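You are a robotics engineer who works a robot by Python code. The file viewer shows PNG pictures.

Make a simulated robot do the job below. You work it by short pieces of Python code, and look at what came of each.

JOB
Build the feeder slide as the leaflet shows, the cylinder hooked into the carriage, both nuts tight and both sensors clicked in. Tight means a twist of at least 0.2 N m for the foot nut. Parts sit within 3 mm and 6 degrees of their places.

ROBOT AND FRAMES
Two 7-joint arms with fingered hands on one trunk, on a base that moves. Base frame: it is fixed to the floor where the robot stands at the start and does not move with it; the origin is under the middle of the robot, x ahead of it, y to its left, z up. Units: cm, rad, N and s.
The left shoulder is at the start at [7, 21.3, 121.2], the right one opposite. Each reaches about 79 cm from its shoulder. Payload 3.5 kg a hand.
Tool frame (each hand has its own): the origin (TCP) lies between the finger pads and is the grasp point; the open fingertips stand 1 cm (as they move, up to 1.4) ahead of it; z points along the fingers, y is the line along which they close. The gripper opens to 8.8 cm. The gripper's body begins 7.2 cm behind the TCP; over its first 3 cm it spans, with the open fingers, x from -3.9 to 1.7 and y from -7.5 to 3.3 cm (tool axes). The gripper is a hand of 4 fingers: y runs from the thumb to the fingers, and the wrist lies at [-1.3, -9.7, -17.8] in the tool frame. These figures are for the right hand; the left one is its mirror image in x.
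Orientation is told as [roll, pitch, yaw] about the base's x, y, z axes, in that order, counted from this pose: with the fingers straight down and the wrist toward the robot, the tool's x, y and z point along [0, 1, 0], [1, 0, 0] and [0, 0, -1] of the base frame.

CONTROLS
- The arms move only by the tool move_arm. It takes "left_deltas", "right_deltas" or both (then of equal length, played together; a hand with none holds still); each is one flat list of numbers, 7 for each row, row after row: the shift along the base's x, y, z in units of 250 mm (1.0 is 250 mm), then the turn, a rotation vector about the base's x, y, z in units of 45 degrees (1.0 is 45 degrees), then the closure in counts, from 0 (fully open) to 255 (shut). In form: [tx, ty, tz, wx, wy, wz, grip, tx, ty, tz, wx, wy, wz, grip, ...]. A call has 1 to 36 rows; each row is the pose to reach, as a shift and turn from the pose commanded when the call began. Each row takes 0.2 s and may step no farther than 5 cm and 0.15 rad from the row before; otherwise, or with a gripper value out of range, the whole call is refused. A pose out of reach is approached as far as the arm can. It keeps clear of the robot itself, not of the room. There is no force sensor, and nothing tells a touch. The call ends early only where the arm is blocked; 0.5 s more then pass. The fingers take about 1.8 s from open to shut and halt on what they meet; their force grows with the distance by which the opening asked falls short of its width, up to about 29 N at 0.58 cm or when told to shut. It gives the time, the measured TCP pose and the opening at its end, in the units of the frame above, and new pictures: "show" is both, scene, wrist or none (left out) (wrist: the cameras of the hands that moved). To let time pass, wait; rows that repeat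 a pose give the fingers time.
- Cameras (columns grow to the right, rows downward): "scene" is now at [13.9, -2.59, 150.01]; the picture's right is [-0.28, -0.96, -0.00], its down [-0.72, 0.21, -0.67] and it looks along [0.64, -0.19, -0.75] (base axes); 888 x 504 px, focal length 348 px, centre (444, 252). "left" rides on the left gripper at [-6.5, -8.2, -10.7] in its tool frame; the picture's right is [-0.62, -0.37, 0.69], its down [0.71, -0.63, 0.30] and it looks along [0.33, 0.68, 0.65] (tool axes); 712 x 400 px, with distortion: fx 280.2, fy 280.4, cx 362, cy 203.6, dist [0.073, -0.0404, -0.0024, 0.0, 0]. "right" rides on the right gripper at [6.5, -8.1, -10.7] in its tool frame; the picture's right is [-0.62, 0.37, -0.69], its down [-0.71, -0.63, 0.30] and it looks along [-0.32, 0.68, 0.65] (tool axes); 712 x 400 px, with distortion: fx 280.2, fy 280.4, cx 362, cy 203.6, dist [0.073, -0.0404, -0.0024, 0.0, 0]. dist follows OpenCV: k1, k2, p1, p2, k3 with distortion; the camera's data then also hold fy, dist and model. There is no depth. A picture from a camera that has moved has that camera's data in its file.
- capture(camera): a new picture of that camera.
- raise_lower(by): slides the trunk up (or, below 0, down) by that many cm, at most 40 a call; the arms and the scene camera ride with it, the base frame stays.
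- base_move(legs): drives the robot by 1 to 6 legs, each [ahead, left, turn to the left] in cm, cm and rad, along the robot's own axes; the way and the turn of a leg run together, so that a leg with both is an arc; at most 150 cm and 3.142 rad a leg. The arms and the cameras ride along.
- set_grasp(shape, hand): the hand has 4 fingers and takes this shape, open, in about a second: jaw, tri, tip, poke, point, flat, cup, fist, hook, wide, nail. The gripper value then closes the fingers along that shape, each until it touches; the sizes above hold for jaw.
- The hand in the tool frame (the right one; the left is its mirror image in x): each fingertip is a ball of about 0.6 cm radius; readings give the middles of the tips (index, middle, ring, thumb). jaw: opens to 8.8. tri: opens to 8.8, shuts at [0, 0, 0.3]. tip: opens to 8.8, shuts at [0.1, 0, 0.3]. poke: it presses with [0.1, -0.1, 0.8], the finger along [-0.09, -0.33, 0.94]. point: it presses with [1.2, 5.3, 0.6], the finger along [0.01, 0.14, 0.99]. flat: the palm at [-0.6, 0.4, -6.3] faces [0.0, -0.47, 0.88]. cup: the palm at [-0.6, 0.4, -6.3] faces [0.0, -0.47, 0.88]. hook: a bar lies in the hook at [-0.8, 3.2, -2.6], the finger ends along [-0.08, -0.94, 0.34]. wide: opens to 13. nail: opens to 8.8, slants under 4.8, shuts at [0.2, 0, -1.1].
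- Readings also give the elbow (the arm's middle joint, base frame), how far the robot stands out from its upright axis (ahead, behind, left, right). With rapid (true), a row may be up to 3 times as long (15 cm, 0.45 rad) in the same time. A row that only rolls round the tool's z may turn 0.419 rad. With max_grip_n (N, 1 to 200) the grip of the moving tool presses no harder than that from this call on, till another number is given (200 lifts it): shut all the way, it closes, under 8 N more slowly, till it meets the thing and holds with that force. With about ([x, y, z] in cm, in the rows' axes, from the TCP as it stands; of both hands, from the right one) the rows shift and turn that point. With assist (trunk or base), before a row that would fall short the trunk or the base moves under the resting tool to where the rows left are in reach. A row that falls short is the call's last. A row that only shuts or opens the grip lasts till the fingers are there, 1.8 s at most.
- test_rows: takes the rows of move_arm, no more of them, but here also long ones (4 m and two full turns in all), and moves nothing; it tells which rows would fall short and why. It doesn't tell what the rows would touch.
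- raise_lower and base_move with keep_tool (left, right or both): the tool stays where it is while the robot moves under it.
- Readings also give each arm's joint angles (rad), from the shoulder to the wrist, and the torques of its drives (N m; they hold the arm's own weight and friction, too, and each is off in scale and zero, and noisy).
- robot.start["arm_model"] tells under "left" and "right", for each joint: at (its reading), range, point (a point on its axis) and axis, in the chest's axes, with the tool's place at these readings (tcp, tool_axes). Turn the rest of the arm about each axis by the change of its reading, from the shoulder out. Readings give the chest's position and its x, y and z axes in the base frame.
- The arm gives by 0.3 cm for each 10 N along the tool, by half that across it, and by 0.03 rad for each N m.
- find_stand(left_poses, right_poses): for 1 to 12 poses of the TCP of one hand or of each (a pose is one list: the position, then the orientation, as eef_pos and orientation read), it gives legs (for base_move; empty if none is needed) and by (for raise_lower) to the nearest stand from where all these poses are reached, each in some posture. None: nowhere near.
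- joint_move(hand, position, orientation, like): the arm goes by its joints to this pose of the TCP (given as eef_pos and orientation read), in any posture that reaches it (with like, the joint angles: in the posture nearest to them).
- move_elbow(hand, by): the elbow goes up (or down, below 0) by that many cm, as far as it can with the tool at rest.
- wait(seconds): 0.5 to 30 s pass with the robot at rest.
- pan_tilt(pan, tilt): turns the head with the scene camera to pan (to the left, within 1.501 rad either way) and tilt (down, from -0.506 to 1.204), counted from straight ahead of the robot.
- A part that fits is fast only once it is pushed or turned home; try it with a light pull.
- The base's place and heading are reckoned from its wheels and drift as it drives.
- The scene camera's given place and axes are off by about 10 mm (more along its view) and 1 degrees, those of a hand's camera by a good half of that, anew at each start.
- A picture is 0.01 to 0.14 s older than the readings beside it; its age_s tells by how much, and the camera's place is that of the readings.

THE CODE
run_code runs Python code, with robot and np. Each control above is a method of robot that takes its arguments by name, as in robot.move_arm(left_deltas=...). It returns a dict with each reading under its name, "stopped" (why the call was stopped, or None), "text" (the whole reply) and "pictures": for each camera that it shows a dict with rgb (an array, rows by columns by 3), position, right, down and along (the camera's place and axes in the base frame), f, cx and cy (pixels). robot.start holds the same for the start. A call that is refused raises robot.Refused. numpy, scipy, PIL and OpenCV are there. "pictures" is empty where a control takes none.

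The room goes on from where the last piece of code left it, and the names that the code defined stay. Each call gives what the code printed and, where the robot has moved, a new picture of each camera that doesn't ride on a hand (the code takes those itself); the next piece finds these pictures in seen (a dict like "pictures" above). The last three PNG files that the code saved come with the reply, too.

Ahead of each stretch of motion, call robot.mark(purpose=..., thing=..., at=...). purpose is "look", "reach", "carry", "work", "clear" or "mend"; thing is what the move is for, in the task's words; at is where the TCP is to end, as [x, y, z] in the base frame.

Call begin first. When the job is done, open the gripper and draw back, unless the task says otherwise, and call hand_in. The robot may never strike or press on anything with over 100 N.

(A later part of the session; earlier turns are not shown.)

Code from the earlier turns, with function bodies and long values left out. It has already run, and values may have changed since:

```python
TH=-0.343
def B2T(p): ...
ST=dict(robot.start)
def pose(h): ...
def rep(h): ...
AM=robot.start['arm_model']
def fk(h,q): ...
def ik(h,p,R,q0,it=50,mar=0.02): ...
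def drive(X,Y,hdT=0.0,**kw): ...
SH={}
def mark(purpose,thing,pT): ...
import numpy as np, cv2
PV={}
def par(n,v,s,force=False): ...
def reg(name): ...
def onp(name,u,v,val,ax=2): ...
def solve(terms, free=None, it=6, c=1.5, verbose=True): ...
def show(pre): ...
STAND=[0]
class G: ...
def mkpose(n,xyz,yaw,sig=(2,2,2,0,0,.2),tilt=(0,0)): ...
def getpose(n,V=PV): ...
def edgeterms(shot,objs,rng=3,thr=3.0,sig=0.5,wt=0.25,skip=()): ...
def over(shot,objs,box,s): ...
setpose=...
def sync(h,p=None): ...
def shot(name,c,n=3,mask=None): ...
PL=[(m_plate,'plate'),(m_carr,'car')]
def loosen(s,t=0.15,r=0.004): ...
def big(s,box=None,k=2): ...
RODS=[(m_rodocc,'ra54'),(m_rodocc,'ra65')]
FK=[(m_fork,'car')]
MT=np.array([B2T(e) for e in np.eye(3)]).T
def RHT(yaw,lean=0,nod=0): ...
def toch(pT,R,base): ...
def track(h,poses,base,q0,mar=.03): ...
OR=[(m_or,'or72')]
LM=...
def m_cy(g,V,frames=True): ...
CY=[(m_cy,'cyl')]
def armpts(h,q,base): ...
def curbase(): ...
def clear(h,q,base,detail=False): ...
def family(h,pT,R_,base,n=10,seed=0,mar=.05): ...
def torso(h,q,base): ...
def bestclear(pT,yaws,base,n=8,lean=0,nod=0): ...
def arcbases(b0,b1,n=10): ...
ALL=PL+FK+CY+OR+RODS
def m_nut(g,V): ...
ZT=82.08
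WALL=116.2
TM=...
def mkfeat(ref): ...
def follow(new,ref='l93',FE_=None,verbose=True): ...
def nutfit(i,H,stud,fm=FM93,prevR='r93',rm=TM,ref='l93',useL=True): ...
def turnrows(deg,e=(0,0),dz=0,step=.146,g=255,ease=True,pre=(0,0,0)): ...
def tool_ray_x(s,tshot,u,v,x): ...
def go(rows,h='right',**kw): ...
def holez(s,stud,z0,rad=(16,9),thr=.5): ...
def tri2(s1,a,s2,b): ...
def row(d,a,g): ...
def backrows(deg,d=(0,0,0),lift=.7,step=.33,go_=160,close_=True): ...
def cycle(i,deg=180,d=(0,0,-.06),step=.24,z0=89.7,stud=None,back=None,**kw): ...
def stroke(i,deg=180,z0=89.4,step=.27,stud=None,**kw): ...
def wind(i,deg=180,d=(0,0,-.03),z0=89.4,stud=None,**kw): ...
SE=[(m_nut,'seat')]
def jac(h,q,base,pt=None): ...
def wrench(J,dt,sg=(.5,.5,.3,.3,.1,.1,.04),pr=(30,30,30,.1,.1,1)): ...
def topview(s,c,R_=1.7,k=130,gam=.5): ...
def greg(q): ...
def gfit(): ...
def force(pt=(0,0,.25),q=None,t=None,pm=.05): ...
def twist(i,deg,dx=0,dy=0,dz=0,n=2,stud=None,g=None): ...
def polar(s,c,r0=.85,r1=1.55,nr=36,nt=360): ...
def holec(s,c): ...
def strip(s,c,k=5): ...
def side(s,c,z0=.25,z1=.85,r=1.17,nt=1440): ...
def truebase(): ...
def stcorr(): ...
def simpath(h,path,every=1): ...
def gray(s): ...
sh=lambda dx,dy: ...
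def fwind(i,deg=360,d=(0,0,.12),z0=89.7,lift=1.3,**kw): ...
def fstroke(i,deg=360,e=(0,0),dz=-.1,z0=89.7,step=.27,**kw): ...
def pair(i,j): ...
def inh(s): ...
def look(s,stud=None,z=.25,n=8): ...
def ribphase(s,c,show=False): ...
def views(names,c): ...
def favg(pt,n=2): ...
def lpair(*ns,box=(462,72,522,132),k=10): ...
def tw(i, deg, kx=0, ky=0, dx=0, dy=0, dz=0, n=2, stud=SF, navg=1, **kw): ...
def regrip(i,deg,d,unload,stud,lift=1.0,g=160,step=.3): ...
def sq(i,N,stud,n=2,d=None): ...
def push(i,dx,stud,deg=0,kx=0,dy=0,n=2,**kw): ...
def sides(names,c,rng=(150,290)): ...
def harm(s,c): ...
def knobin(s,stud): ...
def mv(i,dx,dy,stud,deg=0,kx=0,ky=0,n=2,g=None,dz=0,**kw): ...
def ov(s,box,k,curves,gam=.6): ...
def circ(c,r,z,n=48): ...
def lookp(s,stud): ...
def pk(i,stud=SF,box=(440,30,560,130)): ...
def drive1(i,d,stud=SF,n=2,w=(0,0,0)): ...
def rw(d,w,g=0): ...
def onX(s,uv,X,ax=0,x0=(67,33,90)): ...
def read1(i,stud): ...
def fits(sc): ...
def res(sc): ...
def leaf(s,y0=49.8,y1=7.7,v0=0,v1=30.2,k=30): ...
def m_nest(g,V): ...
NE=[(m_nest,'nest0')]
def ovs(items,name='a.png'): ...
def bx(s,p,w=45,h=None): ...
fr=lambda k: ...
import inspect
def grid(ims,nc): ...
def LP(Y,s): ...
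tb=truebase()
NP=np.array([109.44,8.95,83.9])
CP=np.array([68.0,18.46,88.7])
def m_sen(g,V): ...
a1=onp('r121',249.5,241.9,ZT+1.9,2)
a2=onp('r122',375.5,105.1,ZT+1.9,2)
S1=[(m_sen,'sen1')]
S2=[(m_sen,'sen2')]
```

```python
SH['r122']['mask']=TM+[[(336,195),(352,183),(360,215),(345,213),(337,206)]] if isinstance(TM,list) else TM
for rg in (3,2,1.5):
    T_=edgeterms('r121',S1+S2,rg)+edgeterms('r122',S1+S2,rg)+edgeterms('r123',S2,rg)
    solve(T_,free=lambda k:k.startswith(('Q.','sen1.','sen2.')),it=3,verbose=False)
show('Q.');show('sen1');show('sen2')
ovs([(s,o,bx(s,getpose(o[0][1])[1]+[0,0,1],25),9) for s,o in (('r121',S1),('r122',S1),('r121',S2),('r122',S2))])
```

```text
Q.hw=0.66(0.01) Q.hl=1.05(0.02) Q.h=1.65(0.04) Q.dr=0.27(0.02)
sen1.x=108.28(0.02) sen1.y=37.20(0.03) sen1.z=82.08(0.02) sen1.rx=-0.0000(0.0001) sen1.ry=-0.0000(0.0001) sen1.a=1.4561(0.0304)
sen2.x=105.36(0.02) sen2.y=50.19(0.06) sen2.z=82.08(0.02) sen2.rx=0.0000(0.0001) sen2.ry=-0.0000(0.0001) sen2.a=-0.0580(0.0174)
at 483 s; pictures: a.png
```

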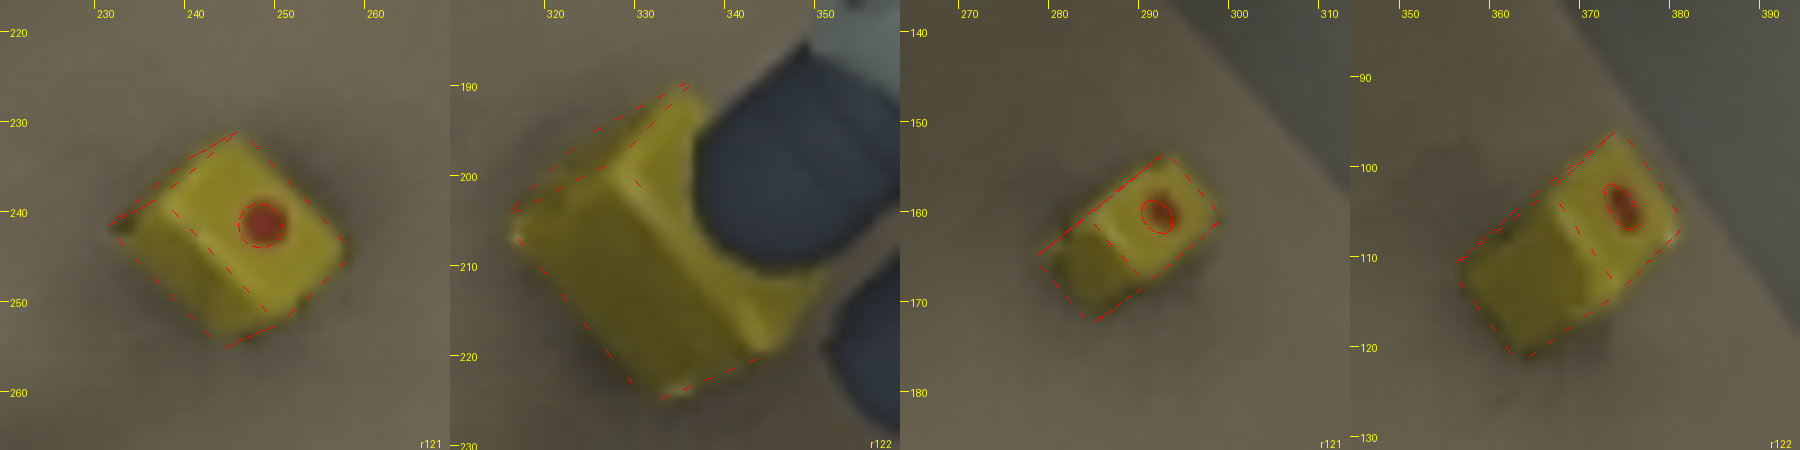

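```python
import time; t0=time.time()
def margin(h,q): rg_=np.array(AM[h]['range']); return float(np.minimum(q-rg_[:,0],rg_[:,1]-q).min())
def score(h,pT,yaw,base,lean=0,nod=0,n=6):
    best=(-9,None)
    p_,Rc=toch(np.array(pT,float),RHT(yaw,lean,nod),base); rs=np.random.RandomState(1)
    for k in range(n):
        qq=np.array([rs.uniform(.8,2.9),rs.uniform(.2,1.8),rs.uniform(-1.,1.5),rs.uniform(.6,2.2),rs.uniform(-1,1),rs.uniform(-1.2,1),rs.uniform(-2.5,2.5)])
        q,e=ik(h,p_,Rc,qq,it=25,mar=.1)
        if e<.05:
            d=clear(h,q,base,True); c=min(d['panel'][0],d['wedge'][0],d['wall'][0]+1,d['lwall'][0],torso(h,q,base)-1)
            if c>best[0]: best=(round(float(c),1),q)
    return best
TK={'np-51':(NP,-51),'np39':(NP,39),'pl0':(CP,0),'pl90':(CP,90),'s1_83':([108.3,37.2,83.6],83),'s2_87':([105.4,50.2,83.6],87),'s2_-3':([105.4,50.2,83.6],-3),'f180':([67.9,27.6,91],180),'f90':([67.9,35.2,91],90),'f90a':([67.9,27.6,91],90),'f0':([67.9,35.2,91],0)}
print(list(TK))
for X in (44.,):
  for hd in (.3,.55,.8,1.05):
    for Y in (-6,0,6,12,18,23):
        b=(X,Y,hd,3.7); print(X,Y,hd,[score('right',p_,y,b,n=4)[0] for p_,y in TK.values()])
        if time.time()-t0>100: break
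print(time.time()-t0)
```

```text
['np-51', 'np39', 'pl0', 'pl90', 's1_83', 's2_87', 's2_-3', 'f180', 'f90', 'f90a', 'f0']
44.0 -6 0.3 [-9, 1.9, -9, 4.3, -9, -9, -9, -9, -9, 10.0, -9]
44.0 0 0.3 [-9, 1.9, -9, 2.4, -9, -9, -9, -9, 11.3, 5.9, -9]
44.0 6 0.3 [-9, 1.9, -9, 0.6, -9, -9, -9, 11.1, 6.9, 3.3, -9]
44.0 12 0.3 [-3.5, 1.9, -9, -1.1, -9, -9, -9, 8.2, 3.8, 1.5, -9]
44.0 18 0.3 [-3.6, 1.9, -9, -9, -9, -9, -9, 6.4, 2.0, -0.3, -9]
44.0 23 0.3 [-3.8, 1.9, -9, -9, -9, -9, -9, 4.9, 0.5, -9, -9]
44.0 -6 0.55 [-9, 1.9, -9, 6.1, -9, -9, -9, -9, 13.5, 11.3, -9]
44.0 0 0.55 [-3.4, 1.9, -9, 3.0, -9, -9, -9, 12.0, 12.4, 7.7, -9]
44.0 6 0.55 [-3.5, 1.9, -9, -0.2, -9, -9, -9, 12.0, 8.5, 4.5, -9]
44.0 12 0.55 [-3.7, 1.9, -9, -9, -9, -9, -9, 9.8, 5.4, 1.4, -9]
44.0 18 0.55 [-2.8, 1.9, -9, -9, -2.0, -9, -9, 6.7, 2.2, -9, -9]
44.0 23 0.55 [-2.0, 1.9, -9, -9, -0.6, -9, -3.8, 4.1, -9, -9, -9]
44.0 -6 0.8 [-3.6, 1.9, -9, 6.6, -9, -9, -9, 12.0, 13.5, 13.1, -9]
44.0 0 0.8 [-3.6, 1.8, -9, 2.3, -9, -9, -9, 12.0, 13.5, 8.8, -9]
44.0 6 0.8 [-3.3, 1.8, -9, -9, -3.6, -9, -9, 12.0, 10.0, 4.5, -9]
44.0 12 0.8 [-2.2, 1.9, -9, -9, 0.1, -9, -9, 9.8, 5.7, -9, -9]
44.0 18 0.8 [-1.1, 1.9, -9, -9, 1.7, -2.5, -3.4, 5.5, -9, -9, -9]
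44.0 23 0.8 [-0.4, 1.9, -9, -9, 1.7, -0.5, -3.0, 2.5, -9, -9, -9]
44.0 -6 1.05 [-3.6, 1.9, -9, 5.7, -9, -9, -9, 12.0, 13.5, 13.5, -9]
44.0 0 1.05 [-3.0, 1.9, -9, -9, -1.4, -9, -9, 12.0, 13.5, 8.4, -9]
44.0 6 1.05 [-1.8, 1.9, -9, -9, 1.4, -9, -9, 12.0, 9.8, -9, -9]
44.0 12 1.05 [-0.7, 1.9, -9, -9, 1.7, -1.3, -3.3, 8.3, -9, -9, -9]
44.0 18 1.05 [0.1, 1.9, -9, -9, 1.7, -0.4, -3.4, -9, -9, -9, -9]
44.0 23 1.05 [0.5, 1.9, -9, -9, 1.7, -0.4, -3.4, -9, -9, -9, -9]
18.790834426879883
at 483 s; pictures: none, as the robot has not moved
```

```python
t0=time.time()
P1=[108.3,37.2,83.6]; P2=[105.4,50.2,83.6]; FA=[67.9,27.6,91]; FB=[67.9,35.2,91]
TK={'n129/-22':(NP,129,-22),'p180/-22':(CP,180,-22),'s1':(P1,83,0),'s1/10':(P1,83,10),'s2/0':(P2,87,0),'s2/15':(P2,87,15),'s2/25':(P2,87,25),'fA180':(FA,180,0),'fB180':(FB,180,0),'fB90/15':(FB,90,15),'fB-90/15':(FB,-90,15),'fA-90/15':(FA,-90,15)}
print(list(TK))
for X in (44.5,):
  for hd in (.8,1.05,1.3,1.5):
    for Y in (0,5.5,10,15,20):
        b=(X,Y,hd,6.3); print(X,Y,hd,[score('right',p_,y,b,lean=l,n=5)[0] for p_,y,l in TK.values()])
TL={'s1_83':(P1,83),'s1_-97':(P1,-97),'s1_-7':(P1,-7),'s2_-3':(P2,-3),'s2_-93':(P2,-93),'s2_87':(P2,87),'fA0':(FA,0),'fA180':(FA,180),'fB180':(FB,180),'fA-90':(FA,-90),'fB-90':(FB,-90),'fB90':(FB,90)}
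print(list(TL))
for X in (44.5,):
  for hd in (-.9,-.6,-.3,0):
    for Y in (14,22):
        b=(X,Y,hd,6.3); print(X,Y,hd,[score('left',p_,y,b,n=5)[0] for p_,y in TL.values()])
print(time.time()-t0)
```

```text
['n129/-22', 'p180/-22', 's1', 's1/10', 's2/0', 's2/15', 's2/25', 'fA180', 'fB180', 'fB90/15', 'fB-90/15', 'fA-90/15']
44.5 0 0.8 [2.2, 9.2, -9, -9, -9, -9, -9, 12.0, 12.0, 12.9, -9, -9]
44.5 5.5 0.8 [2.2, 7.9, -9, -9, -9, -9, -9, 12.0, 12.0, 12.2, -9, -9]
44.5 10 0.8 [2.2, 5.2, -0.6, -9, -9, -9, -9, 11.4, 12.0, 9.0, -9, -9]
44.5 15 0.8 [2.2, -9, 1.2, -0.2, -9, -9, -9, 8.0, 12.0, 5.4, -9, 6.0]
44.5 20 0.8 [2.2, -9, 1.7, 1.4, -1.5, -9, -9, 4.6, 9.7, 1.9, -9, -9]
44.5 0 1.05 [2.2, 8.9, -2.1, -9, -9, -9, -9, 12.0, 12.0, 12.9, -9, -9]
44.5 5.5 1.05 [2.2, 6.4, 1.3, -0.4, -9, -9, -9, 12.0, 12.0, 11.5, -9, 11.3]
44.5 10 1.05 [2.2, -9, 1.7, 1.9, -3.7, -9, -9, 10.2, 12.0, 7.7, 13.9, -9]
44.5 15 1.05 [2.2, -9, 1.7, 2.1, -0.4, -9, -9, 6.4, 12.0, -9, 9.8, -9]
44.5 20 1.05 [2.2, -9, 1.7, 2.1, -0.4, 0.4, -9, -9, 8.3, -9, -9, -9]
44.5 0 1.3 [2.3, 8.8, 1.6, 0.1, -9, -9, -9, 12.1, 12.1, 12.9, 15.0, 14.3]
44.5 5.5 1.3 [2.3, -9, 1.6, 2.1, -1.8, -9, -9, 12.0, 12.1, 9.9, 15.0, -9]
44.5 10 1.3 [2.3, -9, 1.6, 2.1, -0.4, -3.4, -9, 8.7, 12.1, -9, 12.3, -9]
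44.5 15 1.3 [2.3, -9, 1.6, 2.1, -0.4, 1.0, -9, -9, 10.7, -9, -9, 3.9]
44.5 20 1.3 [2.3, -9, 1.6, 2.1, -0.4, 2.5, -0.5, -9, 7.0, -9, 5.2, 1.3]
44.5 0 1.5 [2.3, -9, 1.6, 1.3, -9, -9, -9, 12.1, 12.1, 13.0, 14.9, 13.4]
44.5 5.5 1.5 [2.3, -9, 1.6, 2.2, -0.4, -9, -9, 11.5, 12.1, -9, 14.9, 9.2]
44.5 10 1.5 [2.3, -9, 1.6, 2.2, -0.4, -1.0, -9, -9, 12.0, -9, 11.5, 6.4]
44.5 15 1.5 [2.3, -9, 1.6, 2.2, -0.4, 1.7, -3.5, -9, 10.0, -9, 7.9, 3.9]
44.5 20 1.5 [-1.1, 4.8, 1.6, 2.2, -0.4, 2.8, -1.9, -9, -9, -9, 5.2, -9]
['s1_83', 's1_-97', 's1_-7', 's2_-3', 's2_-93', 's2_87', 'fA0', 'fA180', 'fB180', 'fA-90', 'fB-90', 'fB90']
44.5 14 -0.9 [1.6, -9, -1.7, -1.4, -9, 0.8, -9, -9, -9, -9, 12.5, -9]
44.5 22 -0.9 [1.6, 1.0, -1.6, -1.0, 0.7, 1.3, -9, -9, -9, -9, -9, -9]
44.5 14 -0.6 [0.7, -3.4, -2.3, -0.9, -9, 0.2, -9, -9, -9, -9, 11.3, -9]
44.5 22 -0.6 [-0.4, 0.2, -2.6, -0.6, 0.4, 0.1, -9, -9, -9, -9, -9, -9]
44.5 14 -0.3 [-2.5, -9, -3.5, -1.4, -9, -2.1, -9, 4.2, -9, -9, -9, -9]
44.5 22 -0.3 [-3.4, -9, -3.9, -1.1, -9, -2.5, -9, 2.5, 4.0, -9, -9, -9]
44.5 14 0 [-9, -9, -2.9, -1.5, -9, -3.3, -9, 5.1, 5.7, -9, 10.6, -9]
44.5 22 0 [-9, -9, -3.0, -1.2, -9, -3.2, -9, 4.5, 5.0, 1.5, -9, 2.6]
29.5787615776062
at 483 s; pictures: none, as the robot has not moved
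```

```python
def swivel(h,pT,R_,base,q0,n=14,st=.12):
    out=[]
    for sgn in (-1,1):
        q=np.array(q0); p_,Rc=toch(np.array(pT,float),R_,base)
        for k in range(n):
            x,Rx,P_,A=fk(h,q); d=x-P_; J=np.vstack([np.cross(A,d).T,20*A.T]); nv=np.linalg.svd(J)[2][-1]
            if k==0: nv=nv*np.sign(nv[1])*sgn
            elif nv@prev<0: nv=-nv
            prev=nv; q,e=ik(h,p_,Rc,q+st*nv,it=20,mar=-.5)
            if e>.05: break
            out.append((sgn*(k+1),q.copy()))
    return [q for k,q in sorted(out+[(0,np.array(q0))],key=lambda t:t[0])]
for dz in (3.6,6.3):
    b=tb[:3]+(dz,)
    for lean in (-22,-25):
        p_,Rc=toch(CP,RHT(180,lean),b); q,e=ik('right',p_,Rc,np.array([1.82,1.01,.41,2.44,.16,.1,-2.88]),it=40,mar=-.5)
        print('place',dz,lean)
        for q in swivel('right',CP,RHT(180,lean),b,q,n=6,st=.25): print('  ',q.round(2),round(margin('right',q),2),armpts('right',q,b)[0][3].round(0))
b=tb[:3]+(6.3,)
p_,Rc=toch(NP,RHT(129,-24),b); q,e=ik('right',p_,Rc,np.array([1.92,1.37,-.04,1.27,-.48,-.67,-2.42]),it=40,mar=-.5)
for q in swivel('right',NP,RHT(129,-24),b,q,n=5,st=.25): print('  ',q.round(2),round(margin('right',q),2),armpts('right',q,b)[0][3].round(0),clear('right',q,b,True))
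```

```text
place 3.6 -22
   [ 1.87  0.23 -0.28  2.45 -0.88  0.12 -2.89] 0.07 [ 87.  21. 130.]
   [ 1.9   0.37 -0.18  2.45 -0.7   0.12 -2.9 ] 0.07 [ 90.  18. 131.]
   [ 1.92  0.51 -0.09  2.45 -0.52  0.11 -2.91] 0.06 [ 92.  15. 131.]
   [ 1.93  0.65  0.02  2.45 -0.34  0.11 -2.91] 0.06 [ 94.  11. 130.]
   [ 1.92  0.79  0.13  2.45 -0.17  0.11 -2.92] 0.06 [ 95.   8. 129.]
   [ 1.88  0.92  0.26  2.45 -0.01  0.11 -2.93] 0.06 [ 96.   5. 127.]
   [ 1.81  1.04  0.4   2.45  0.14  0.11 -2.94] 0.06 [ 96.   2. 126.]
   [ 1.71  1.13  0.57  2.45  0.26  0.11 -2.95] 0.05 [ 96.  -0. 124.]
   [ 1.58  1.19  0.74  2.45  0.37  0.11 -2.95] 0.05 [ 96.  -2. 123.]
   [ 1.44  1.24  0.92  2.45  0.45  0.11 -2.96] 0.04 [ 96.  -3. 121.]
   [ 1.29  1.27  1.11  2.45  0.52  0.11 -2.96] 0.04 [ 96.  -4. 120.]
   [ 1.14  1.28  1.29  2.45  0.58  0.11 -2.96] 0.04 [ 95.  -5. 119.]
   [ 0.98  1.29  1.48  2.45  0.63  0.12 -2.97] 0.03 [ 95.  -6. 118.]
place 3.6 -25
   [ 1.84  0.27 -0.29  2.45 -0.91  0.13 -2.98] 0.02 [ 88.  20. 129.]
   [ 1.88  0.41 -0.2   2.46 -0.73  0.13 -2.99] 0.01 [ 91.  17. 130.]
   [ 1.9   0.55 -0.1   2.46 -0.55  0.12 -3.  ] 0.0 [ 93.  14. 130.]
   [ 1.91  0.7   0.    2.46 -0.38  0.12 -3.01] -0.0 [ 94.  10. 129.]
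   [ 1.9   0.84  0.11  2.46 -0.2   0.12 -3.02] -0.01 [ 95.   7. 128.]
   [ 1.86  0.97  0.24  2.46 -0.04  0.12 -3.02] -0.02 [ 96.   4. 127.]
   [ 1.79  1.08  0.39  2.46  0.11  0.12 -3.03] -0.03 [ 96.   1. 125.]
   [ 1.69  1.17  0.55  2.46  0.23  0.12 -3.04] -0.03 [ 96.  -1. 124.]
   [ 1.56  1.23  0.73  2.46  0.32  0.12 -3.04] -0.04 [ 96.  -3. 122.]
   [ 1.41  1.27  0.91  2.46  0.4   0.12 -3.04] -0.04 [ 96.  -4. 121.]
   [ 1.26  1.3   1.1   2.46  0.46  0.12 -3.05] -0.05 [ 95.  -5. 120.]
   [ 1.1   1.32  1.28  2.46  0.52  0.12 -3.05] -0.05 [ 95.  -6. 119.]
   [ 0.94  1.32  1.47  2.46  0.57  0.13 -3.05] -0.05 [ 95.  -7. 118.]
place 6.3 -22
   [ 1.75  0.19 -0.28  2.36 -0.94  0.15 -2.88] 0.12 [ 87.  22. 130.]
   [ 1.79  0.33 -0.18  2.36 -0.76  0.14 -2.9 ] 0.1 [ 89.  19. 130.]
   [ 1.81  0.47 -0.07  2.37 -0.59  0.13 -2.92] 0.08 [ 92.  16. 131.]
   [ 1.81  0.61  0.03  2.37 -0.41  0.12 -2.94] 0.06 [ 93.  13. 130.]
   [ 1.79  0.75  0.15  2.37 -0.24  0.12 -2.96] 0.04 [ 95.  10. 129.]
   [ 1.75  0.88  0.28  2.37 -0.08  0.11 -2.98] 0.02 [ 96.   6. 128.]
   [ 1.68  0.99  0.42  2.37  0.07  0.11 -3.  ] 0.01 [ 96.   3. 127.]
   [ 1.59  1.08  0.59  2.37  0.19  0.11 -3.01] -0.01 [ 96.   1. 125.]
   [ 1.46  1.15  0.76  2.37  0.3   0.12 -3.02] -0.02 [ 96.  -1. 124.]
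   [ 1.33  1.2   0.94  2.37  0.39  0.12 -3.03] -0.03 [ 96.  -2. 122.]
   [ 1.18  1.23  1.13  2.37  0.46  0.12 -3.04] -0.04 [ 95.  -4. 121.]
   [ 1.02  1.25  1.31  2.37  0.53  0.13 -3.05] -0.05 [ 95.  -4. 120.]
   [ 0.87  1.25  1.5   2.37  0.59  0.13 -3.06] -0.06 [ 95.  -5. 119.]
place 6.3 -25
   [ 1.72  0.23 -0.28  2.37 -0.98  0.16 -2.97] 0.03 [ 88.  22. 129.]
   [ 1.76  0.37 -0.18  2.37 -0.8   0.15 -2.99] 0.01 [ 90.  19. 130.]
   [ 1.78  0.51 -0.08  2.37 -0.62  0.14 -3.01] -0.01 [ 92.  15. 130.]
   [ 1.78  0.65  0.02  2.38 -0.45  0.13 -3.03] -0.03 [ 94.  12. 129.]
   [ 1.77  0.79  0.14  2.38 -0.28  0.12 -3.05] -0.04 [ 95.   8. 129.]
   [ 1.73  0.92  0.27  2.38 -0.12  0.12 -3.07] -0.06 [ 96.   5. 127.]
   [ 1.66  1.03  0.41  2.38  0.03  0.12 -3.08] -0.08 [ 96.   2. 126.]
   [ 1.56  1.12  0.58  2.38  0.15  0.12 -3.1 ] -0.1 [ 96.  -0. 125.]
   [ 1.43  1.19  0.76  2.38  0.25  0.12 -3.11] -0.11 [ 96.  -2. 123.]
   [ 1.29  1.23  0.94  2.38  0.33  0.13 -3.12] -0.12 [ 96.  -3. 122.]
   [ 1.14  1.26  1.12  2.38  0.4   0.13 -3.13] -0.12 [ 95.  -5. 121.]
   [ 0.99  1.28  1.31  2.38  0.46  0.13 -3.13] -0.13 [ 95.  -5. 120.]
   [ 0.83  1.28  1.49  2.37  0.52  0.13 -3.14] -0.14 [ 94.  -6. 120.]
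   [ 1.32  1.07 -0.15  0.89 -1.24 -0.35 -1.81] 0.23 [ 95.  -2. 121.] {'panel': (np.float64(9.4), 1), 'wedge': (np.float64(6.7), 7), 'wall': (np.float64(1.7), 2), 'lwall': (np.float64(49.4), 7)}
   [ 1.38  1.12 -0.05  0.96 -1.11 -0.45 -1.92] 0.36 [ 96.  -3. 122.] {'panel': (np.float64(10.2), 1), 'wedge': (np.float64(6.7), 7), 'wall': (np.float64(1.7), 2), 'lwall': (np.float64(49.4), 7)}
   [ 1.43  1.18  0.04  1.03 -0.97 -0.54 -2.04] 0.5 [ 96.  -4. 123.] {'panel': (np.float64(10.8), 1), 'wedge': (np.float64(6.7), 7), 'wall': (np.float64(1.7), 2), 'lwall': (np.float64(49.4), 7)}
   [ 1.48  1.24  0.14  1.09 -0.81 -0.61 -2.17] 0.66 [ 95.  -5. 123.] {'panel': (np.float64(11.3), 1), 'wedge': (np.float64(6.7), 7), 'wall': (np.float64(1.7), 2), 'lwall': (np.float64(49.4), 7)}
   [ 1.5   1.3   0.24  1.13 -0.65 -0.66 -2.29] 0.71 [ 95.  -7. 124.] {'panel': (np.float64(11.5), 1), 'wedge': (np.float64(6.7), 7), 'wall': (np.float64(1.7), 2), 'lwall': (np.float64(49.4), 7)}
   [ 1.48  1.36  0.37  1.16 -0.49 -0.69 -2.4 ] 0.6 [ 95.  -8. 124.] {'panel': (np.float64(11.6), 1), 'wedge': (np.float64(6.7), 7), 'wall': (np.float64(1.7), 2), 'lwall': (np.float64(49.4), 7)}
   [ 1.43  1.4   0.53  1.19 -0.35 -0.71 -2.5 ] 0.5 [ 94.  -9. 124.] {'panel': (np.float64(11.6), 1), 'wedge': (np.float64(6.7), 7), 'wall': (np.float64(1.7), 2), 'lwall': (np.float64(49.4), 7)}
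   [ 1.33  1.43  0.7   1.2  -0.24 -0.72 -2.58] 0.42 [ 94.  -9. 124.] {'panel': (np.float64(11.5), 1), 'wedge': (np.float64(6.7), 7), 'wall': (np.float64(1.7), 2), 'lwall': (np.float64(49.4), 7)}
   [ 1.2   1.45  0.89  1.2  -0.16 -0.73 -2.64] 0.36 [ 94. -10. 123.] {'panel': (np.float64(11.5), 1), 'wedge': (np.float64(6.7), 7), 'wall': (np.float64(1.7), 2), 'lwall': (np.float64(49.4), 7)}
   [ 1.06  1.46  1.07  1.21 -0.09 -0.73 -2.69] 0.31 [ 94. -10. 123.] {'panel': (np.float64(11.5), 1), 'wedge': (np.float64(6.7), 7), 'wall': (np.float64(1.7), 2), 'lwall': (np.float64(49.4), 7)}
   [ 0.91  1.47  1.26  1.21 -0.03 -0.73 -2.73] 0.27 [ 94. -11. 123.] {'panel': (np.float64(11.5), 1), 'wedge': (np.float64(6.7), 7), 'wall': (np.float64(1.7), 2), 'lwall': (np.float64(49.4), 7)}
at 483 s; pictures: none, as the robot has not moved
```

```python
for k in ('s1','s2','s22','s66','s81','s87','s88','s91','s129'):
    p=SH[k]; print(k,p['stand'],B2T(p['position']).round(1),np.degrees(np.arctan2(p['along'][1],p['along'][0])-TH).round(0))
def mscore(h,pT,yaw,base,lean=0,nod=0,n=6):
    best=(-9,None,None)
    p_,Rc=toch(np.array(pT,float),RHT(yaw,lean,nod),base); rs=np.random.RandomState(1)
    for k in range(n):
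        qq=np.array([rs.uniform(.8,2.9),rs.uniform(.2,1.8),rs.uniform(-1.,1.5),rs.uniform(.6,2.2),rs.uniform(-1,1),rs.uniform(-1.2,1),rs.uniform(-2.5,2.5)])
        q,e=ik(h,p_,Rc,qq,it=25,mar=.03)
        if e<.05:
            m=margin(h,q)
            if m>best[0]: best=(round(m,2),q.round(2),round(torso(h,q,base),1))
    return best
for X,Y in ((44.5,0),(42,-2),(39,-4),(36,-7),(34,-4),(34,2)):
    for hd in (.55,.8,1.05):
        b=(X,Y,hd,3.6); print(X,Y,hd,round(np.hypot(X-59,Y+27),1),mscore('right',NP,39,b),mscore('right',CP+[0,0,3],90,b))
```

```text
s1 0 [ 41.6   7.1 148.6] -0.0
s2 0 [ 41.7   7.2 148.6] -0.0
s22 0 [ 41.7   7.1 148.5] -0.0
s66 0 [ 41.7   7.  148.6] -0.0
s81 1 [ 41.4  19.2 148.3] 14.0
s87 2 [ 52.5  10.2 148.3] 26.0
s88 2 [ 52.6  10.2 148.3] 26.0
s91 2 [ 52.6  10.2 148.3] 26.0
s129 3 [ 51.2  17.4 152.4] 60.0
44.5 0 0.55 30.6 (1.03, array([ 1.57,  0.63,  0.78,  1.32,  0.28,  0.21, -0.95]), np.float64(35.5)) (0.21, array([ 1.82,  0.13,  0.87,  2.31,  0.43,  0.73, -0.81]), np.float64(3.6))
44.5 0 0.8 30.6 (0.96, array([ 1.74,  0.98,  0.52,  1.55,  0.16,  0.3 , -0.93]), np.float64(35.6)) (0.04, array([ 0.3 ,  0.44,  1.82,  2.47, -1.43,  1.58,  2.39]), np.float64(0.1))
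44.5 0 1.05 30.6 (0.83, array([ 2.  ,  0.86, -0.36,  1.68, -0.37,  0.39, -0.58]), np.float64(35.3)) (-9, None, None)
42 -2 0.55 30.2 (0.94, array([ 1.52,  0.54,  0.82,  1.13,  0.3 ,  0.1 , -0.95]), np.float64(37.4)) (0.3, array([ 1.81,  0.18,  0.88,  2.21,  0.4 ,  0.62, -0.9 ]), np.float64(6.7))
42 -2 0.8 30.2 (1.11, array([ 1.67,  0.91,  0.61,  1.4 ,  0.19,  0.22, -0.91]), np.float64(37.6)) (0.12, array([-0.11,  0.09,  2.44,  2.39, -0.88,  1.63,  2.21]), np.float64(3.1))
42 -2 1.05 30.2 (0.96, array([ 1.94,  0.84, -0.29,  1.56, -0.32,  0.31, -0.51]), np.float64(38.1)) (-9, None, None)
39 -4 0.55 30.5 (0.8, array([ 1.45,  0.42,  0.85,  0.84,  0.31, -0.05, -0.97]), np.float64(39.7)) (0.41, array([ 1.8 ,  0.22,  0.89,  2.1 ,  0.38,  0.51, -0.99]), np.float64(10.3))
39 -4 0.8 30.5 (1.17, array([ 1.59,  0.83,  0.68,  1.2 ,  0.21,  0.1 , -0.9 ]), np.float64(39.9)) (0.21, array([ 1.84,  0.49,  0.77,  2.3 ,  0.37,  0.68, -0.95]), np.float64(9.7))
39 -4 1.05 30.5 (1.1, array([ 1.87,  0.82, -0.22,  1.39, -0.28,  0.2 , -0.45]), np.float64(40.6)) (0.04, array([ 2.01, -0.33, -0.38,  2.47, -1.07,  0.85, -0.93]), np.float64(8.0))
36 -7 0.55 30.5 (-9, None, None) (0.57, array([ 1.79,  0.21,  0.91,  1.95,  0.37,  0.38, -1.04]), np.float64(14.5))
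36 -7 0.8 30.5 (0.88, array([ 1.49,  0.69,  0.75,  0.91,  0.24, -0.05, -0.89]), np.float64(42.3)) (0.36, array([ 1.83,  0.5 ,  0.8 ,  2.16,  0.36,  0.54, -1.01]), np.float64(13.9))
36 -7 1.05 30.5 (1.14, array([ 1.75,  0.79, -0.11,  1.18, -0.23,  0.07, -0.38]), np.float64(42.9)) (0.16, array([ 1.9 ,  0.84,  0.64,  2.35,  0.33,  0.68, -1.06]), np.float64(12.2))
34 -4 0.55 34.0 (-9, None, None) (0.5, array([ 1.8 ,  0.33,  0.87,  2.01,  0.34,  0.37, -1.13]), np.float64(14.6))
34 -4 0.8 34.0 (0.81, array([ 1.46,  0.73,  0.73,  0.84,  0.19, -0.13, -0.92]), np.float64(43.5)) (0.3, array([ 1.85,  0.64,  0.75,  2.22,  0.32,  0.52, -1.13]), np.float64(13.2))
34 -4 1.05 34.0 (1.06, array([ 1.72,  0.88, -0.07,  1.1 , -0.26,  0.  , -0.45]), np.float64(44.3)) (0.13, array([ 2.  , -0.17, -0.49,  2.38, -1.1 ,  0.69, -1.03]), np.float64(11.8))
34 2 0.55 38.3 (0.47, array([ 1.35,  0.42,  0.84,  0.5 ,  0.24, -0.32, -1.05]), np.float64(42.8)) (0.32, array([ 1.82,  0.52,  0.8 ,  2.19,  0.29,  0.44, -1.25]), np.float64(11.5))
34 2 0.8 38.3 (0.95, array([ 1.52,  0.88,  0.65,  0.99,  0.11, -0.11, -0.96]), np.float64(43.5)) (0.13, array([ 1.87,  0.86,  0.65,  2.38,  0.26,  0.58, -1.32]), np.float64(9.8))
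34 2 1.05 38.3 (1.12, array([ 1.79,  1.03, -0.11,  1.16, -0.31, -0.01, -0.6 ]), np.float64(44.5)) (-9, None, None)
at 483 s; pictures: none, as the robot has not moved
```

```python
b0=curbase(); bA=(39.5,-2.5,.56,b0[3])
pl_,Rl_=pose('left'); q=np.array(ST['left_joint angles']); qr=np.array(ST['right_joint angles'])
for b in arcbases(b0,bA,6):
    q,e=track('left',[(B2T(pl_),MT@Rl_)],b,q)[0]
    print(np.round(b,2),round(np.hypot(b[0]-59,b[1]+27),1),q.round(2),round(e,2),armpts('left',q,b)[0][3].round(0),clear('left',q,b,True)['lwall'],'| right tcp',armpts('right',qr,b)[1].round(1),armpts('right',qr,b)[0][3].round(0),np.round(clear('right',qr,b),1))
print(ST['stands out'])
print(mscore('right',NP,39,bA),mscore('right',CP+[0,0,3],90,bA),mscore('right',CP+[0,0,7],90,bA),mscore('right',CP,90,bA))
q=mscore('right',NP,39,bA)[1]; print(clear('right',q,bA,True))
```

```text
[44.84  5.62  1.05  3.74] 35.6 [ 1.86  0.19  0.18  1.66 -0.69 -0.16 -1.08] 0.0 [ 40.  50. 130.] (np.float64(5.5), 1) | right tcp [63.4 31.2 89.4] [ 83.  26. 127.] [16.7 28.1]
[44.24  4.1   0.97  3.74] 34.4 [ 1.87  0.28  0.13  1.66 -0.71 -0.17 -1.09] 0.0 [ 40.  49. 130.] (np.float64(5.6), 1) | right tcp [64.9 28.  89.4] [ 84.  21. 127.] [15.1 27.2]
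[43.52  2.63  0.89  3.74] 33.4 [ 1.88  0.37  0.08  1.66 -0.73 -0.18 -1.1 ] 0.0 [ 41.  49. 130.] (np.float64(5.7), 1) | right tcp [66.  24.8 89.4] [ 85.  16. 127.] [13.8 26.7]
[42.67  1.23  0.81  3.74] 32.6 [ 1.9   0.45  0.03  1.66 -0.75 -0.19 -1.1 ] 0.0 [ 41.  49. 130.] (np.float64(5.8), 1) | right tcp [66.9 21.5 89.4] [ 85.  11. 127.] [12.8 26.5]
[41.72 -0.1   0.72  3.74] 32.0 [ 1.91  0.54 -0.03  1.66 -0.77 -0.2  -1.1 ] 0.0 [ 41.  48. 130.] (np.float64(5.9), 1) | right tcp [67.6 18.1 89.4] [ 85.   7. 127.] [12.  26.8]
[40.66 -1.35  0.64  3.74] 31.5 [ 1.93  0.63 -0.08  1.64 -0.79 -0.22 -1.1 ] 0.0 [ 42.  48. 130.] (np.float64(6.1), 1) | right tcp [67.9 14.7 89.4] [ 84.   2. 127.] [11.5 27.5]
[39.5  -2.5   0.56  3.74] 31.3 [ 1.96  0.71 -0.14  1.63 -0.81 -0.24 -1.1 ] 0.0 [ 42.  47. 130.] (np.float64(6.2), 1) | right tcp [68.  11.2 89.4] [ 83.  -3. 127.] [11.2 28.5]
[50.5, 26.5, 31.9, 30.9]
(0.9, array([ 1.48,  0.49,  0.83,  0.95,  0.29, -0.  , -0.97]), np.float64(39.3)) (0.35, array([ 1.8 ,  0.26,  0.87,  2.17,  0.37,  0.56, -0.99]), np.float64(9.1)) (0.28, array([ 1.94,  0.26,  0.91,  2.23,  0.43,  0.49, -0.87]), np.float64(9.1)) (0.41, array([ 1.7 ,  0.26,  0.85,  2.11,  0.32,  0.59, -1.1 ]), np.float64(9.1))
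{'panel': (np.float64(4.5), 1), 'wedge': (np.float64(5.0), 6), 'wall': (np.float64(0.8), 7), 'lwall': (np.float64(50.4), 7)}
at 483 s; pictures: none, as the robot has not moved
```

```python
p0=B2T(pose('right')[0]); mark('clear','foot nut',p0+[0,0,8])
go(row([0,0,.8],0,160)+row([0,0,2.5],0,160)+row([0,0,5],0,145)+row([0,0,7],0,125)+row([0,0,8],0,110))
mark('reach','nest plate',[68,11,97.3])
r=drive(39.8,-2.3,.57,keep_tool='left'); sync('right'); sync('left'); rep('right'); rep('left'); print(ST['chest position'])
```

```text
right T [63.1  31.61 95.36] rpy(deg) [ 0.2  0.1 90.7] w 4.27 q [1.78, 0.169, 1.11, 2.517, 1.286, 0.845, 0.23] elbowT [ 83.  26. 130.] tau [10.96, -0.02, 3.33, 1.59, 0.2, 0.53, 0.07] t 484.0
leg [-9.29907868 -1.80681714] -0.48200000000000004
None [39.60422596 -2.400372    0.        ] [36.49, -15.58, 0.227] [53.8, 26.5, 49.6, 31.5]
right T [67.96 12.31 95.5 ] rpy(deg) [ 0.1  0.1 62.9] w 4.3 q [1.78, 0.175, 1.11, 2.517, 1.283, 0.846, 0.222] elbowT [ 83.  -3. 130.] tau [10.42, -0.31, 2.91, 1.12, 0.28, 0.57, 0.12] t 488.6
left T [65.1  45.67 91.02] rpy(deg) [-16.5 -12.3  -6. ] w 8.8 q [1.955, 0.684, -0.141, 1.66, -0.82, -0.206, -1.112] elbowT [ 42.  48. 130.] tau [11.2, -3.74, 1.68, -1.92, -1.15, 0.1, -0.1] t 488.6
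[37.14, -15.15, 124.96]
at 489 s; pictures: scene
```

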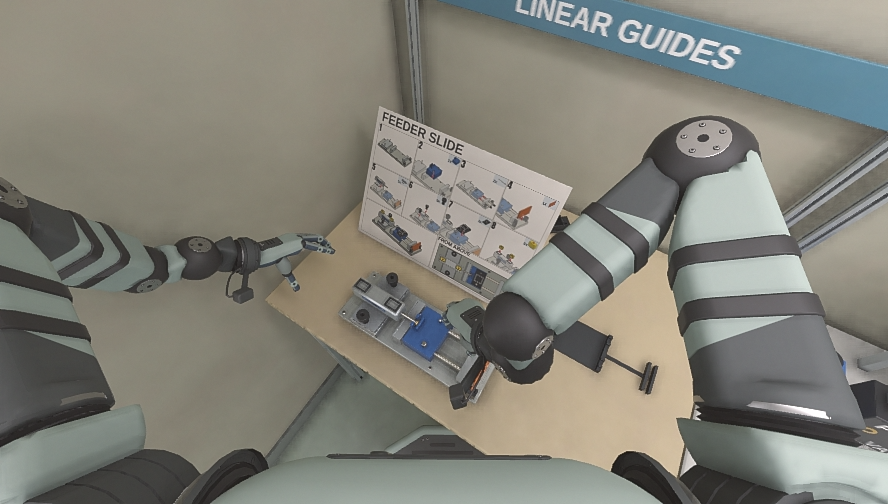

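```python
STAND[0]=4
for a,s_ in (('x',.6),('y',.6),('z',.1),('a',.015)): par('st4.'+a,PV['st3.'+a],s_,True)
shot('r183','right',3,mask=TM); shot('l183','left',3,mask=LM); shot('s183','scene',3)
for s in ('r183','l183','s183'): reg(s)
ovs([('r183',PL+CY+FK+OR,(0,0,500,400),2),('l183',PL+CY+FK,(360,0,712,400),2)])
over('s183',PL+CY+FK+NE,(300,180,620,440),4).save('b.png'); print([o[1] for o in PL+FK+CY+OR+RODS+ALL])
```

```text
['plate', 'car', 'car', 'cyl', 'or72', 'ra54', 'ra65', 'plate', 'car', 'car', 'cyl', 'or72', 'ra54', 'ra65']
at 489 s; pictures: a.png, b.png
```

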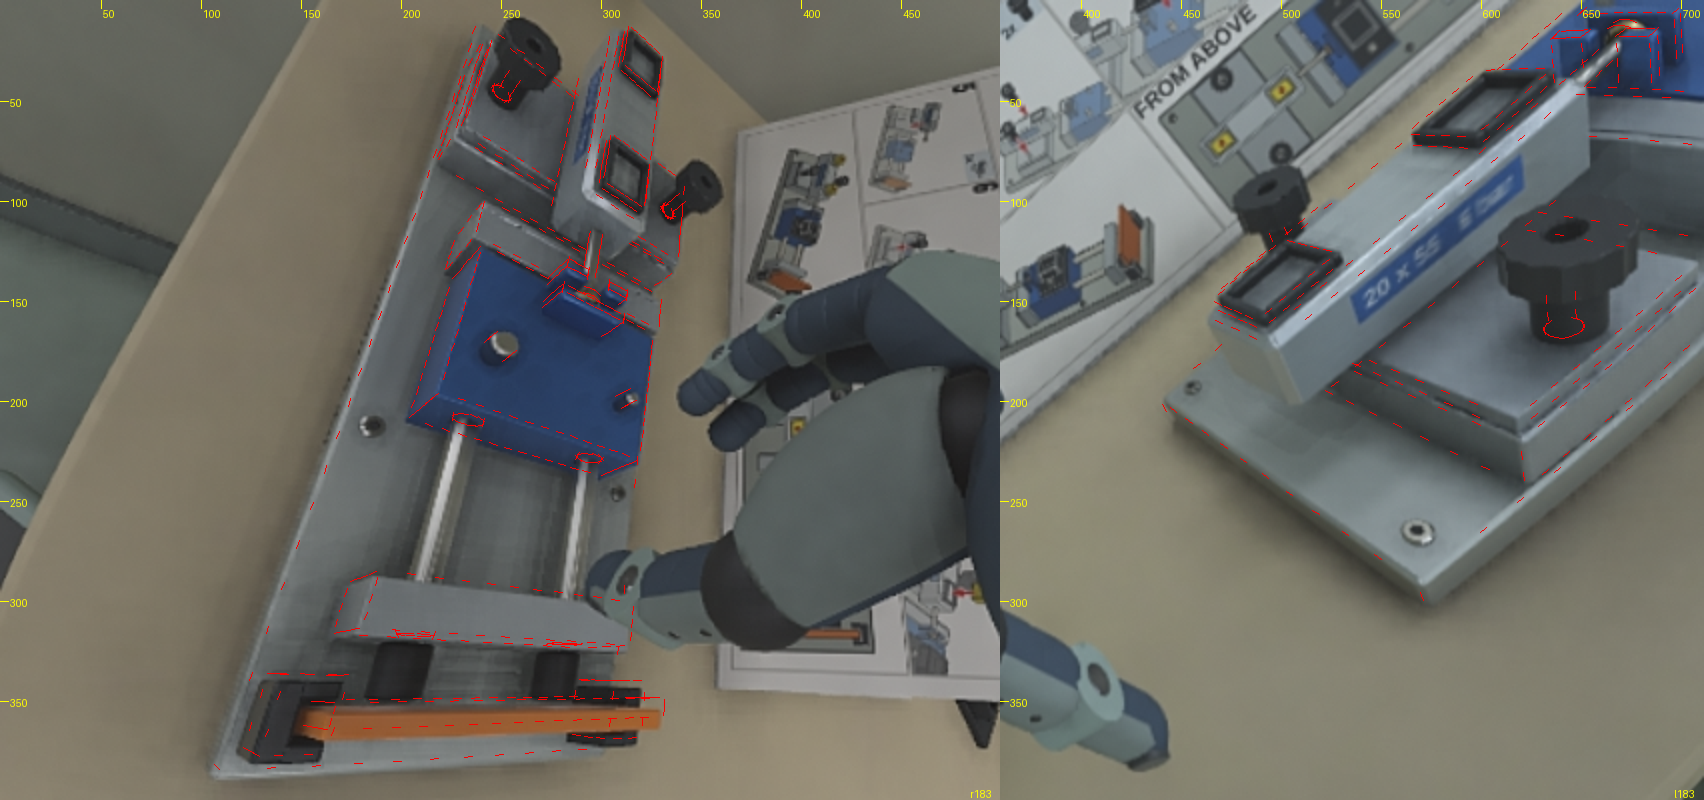

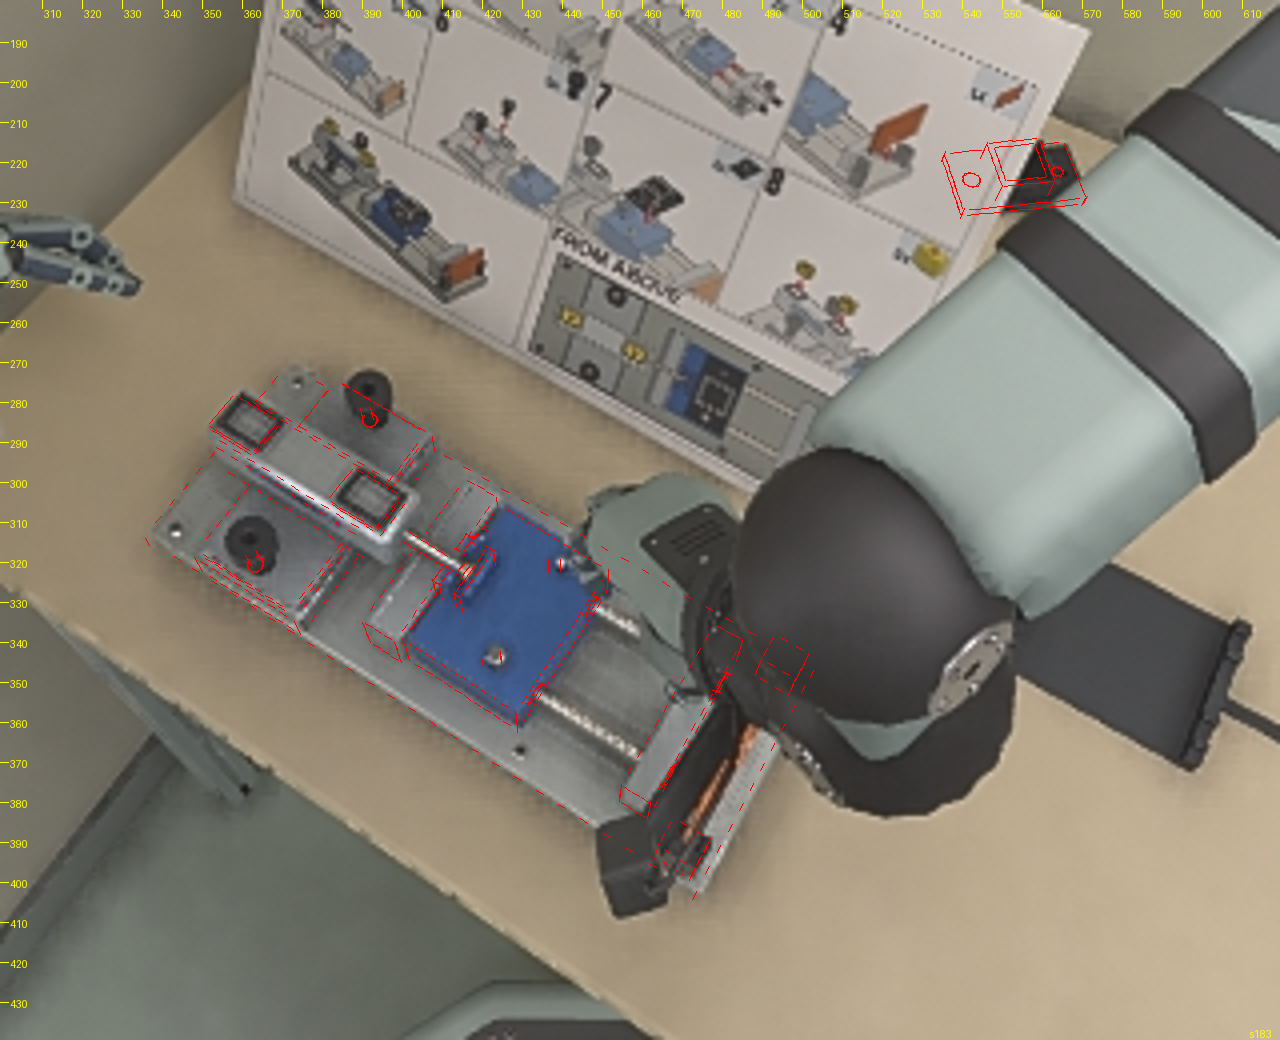

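```python
SH['s183']['mask']=[[(440,300),(480,290),(620,180),(620,440),(445,440),(470,350),(445,330)]]
loosen('r183',.06,.003); loosen('l183',.1,.004)
O_=PL+CY+FK
for rg in (4,3,2,1.5):
    T_=edgeterms('r183',O_,rg)+edgeterms('l183',O_,rg)+edgeterms('s183',O_,min(rg,2))
    solve(T_,free=lambda k:k.startswith(('st4.','r183.','l183.','s183.')),it=2,verbose=False)
show('st4'); show('r183'); show('l183'); show('s183')
Rc_,tc_=getpose('car'); PB=tc_+Rc_@[-2.77,-.98,3.15]; PSm=tc_+Rc_@[2.77,-.98,3.15]
ovs([('r183',O_,(190,110,340,245),6),('r183',[],bx('r183',PB+[0,0,.5],20),16),('r183',[],bx('r183',PSm+[0,0,.5],12),16)])
```

```text
st4.x=-0.19(0.05) st4.y=-0.19(0.05) st4.z=-0.12(0.05) st4.a=-0.0071(0.0017)
r183.t0=0.01(0.05) r183.r0=-0.0010(0.0015) r183.t1=0.02(0.05) r183.r1=-0.0002(0.0021) r183.t2=-0.00(0.05) r183.r2=0.0022(0.0018)
l183.t0=0.08(0.06) l183.r0=-0.0030(0.0017) l183.t1=-0.08(0.05) l183.r1=-0.0004(0.0025) l183.t2=0.05(0.05) l183.r2=-0.0015(0.0021)
s183.t0=-0.02(0.04) s183.r0=0.0004(0.0009) s183.t1=0.01(0.04) s183.r1=0.0016(0.0009) s183.t2=-0.00(0.04) s183.r2=0.0005(0.0013)
at 489 s; pictures: a.png
```

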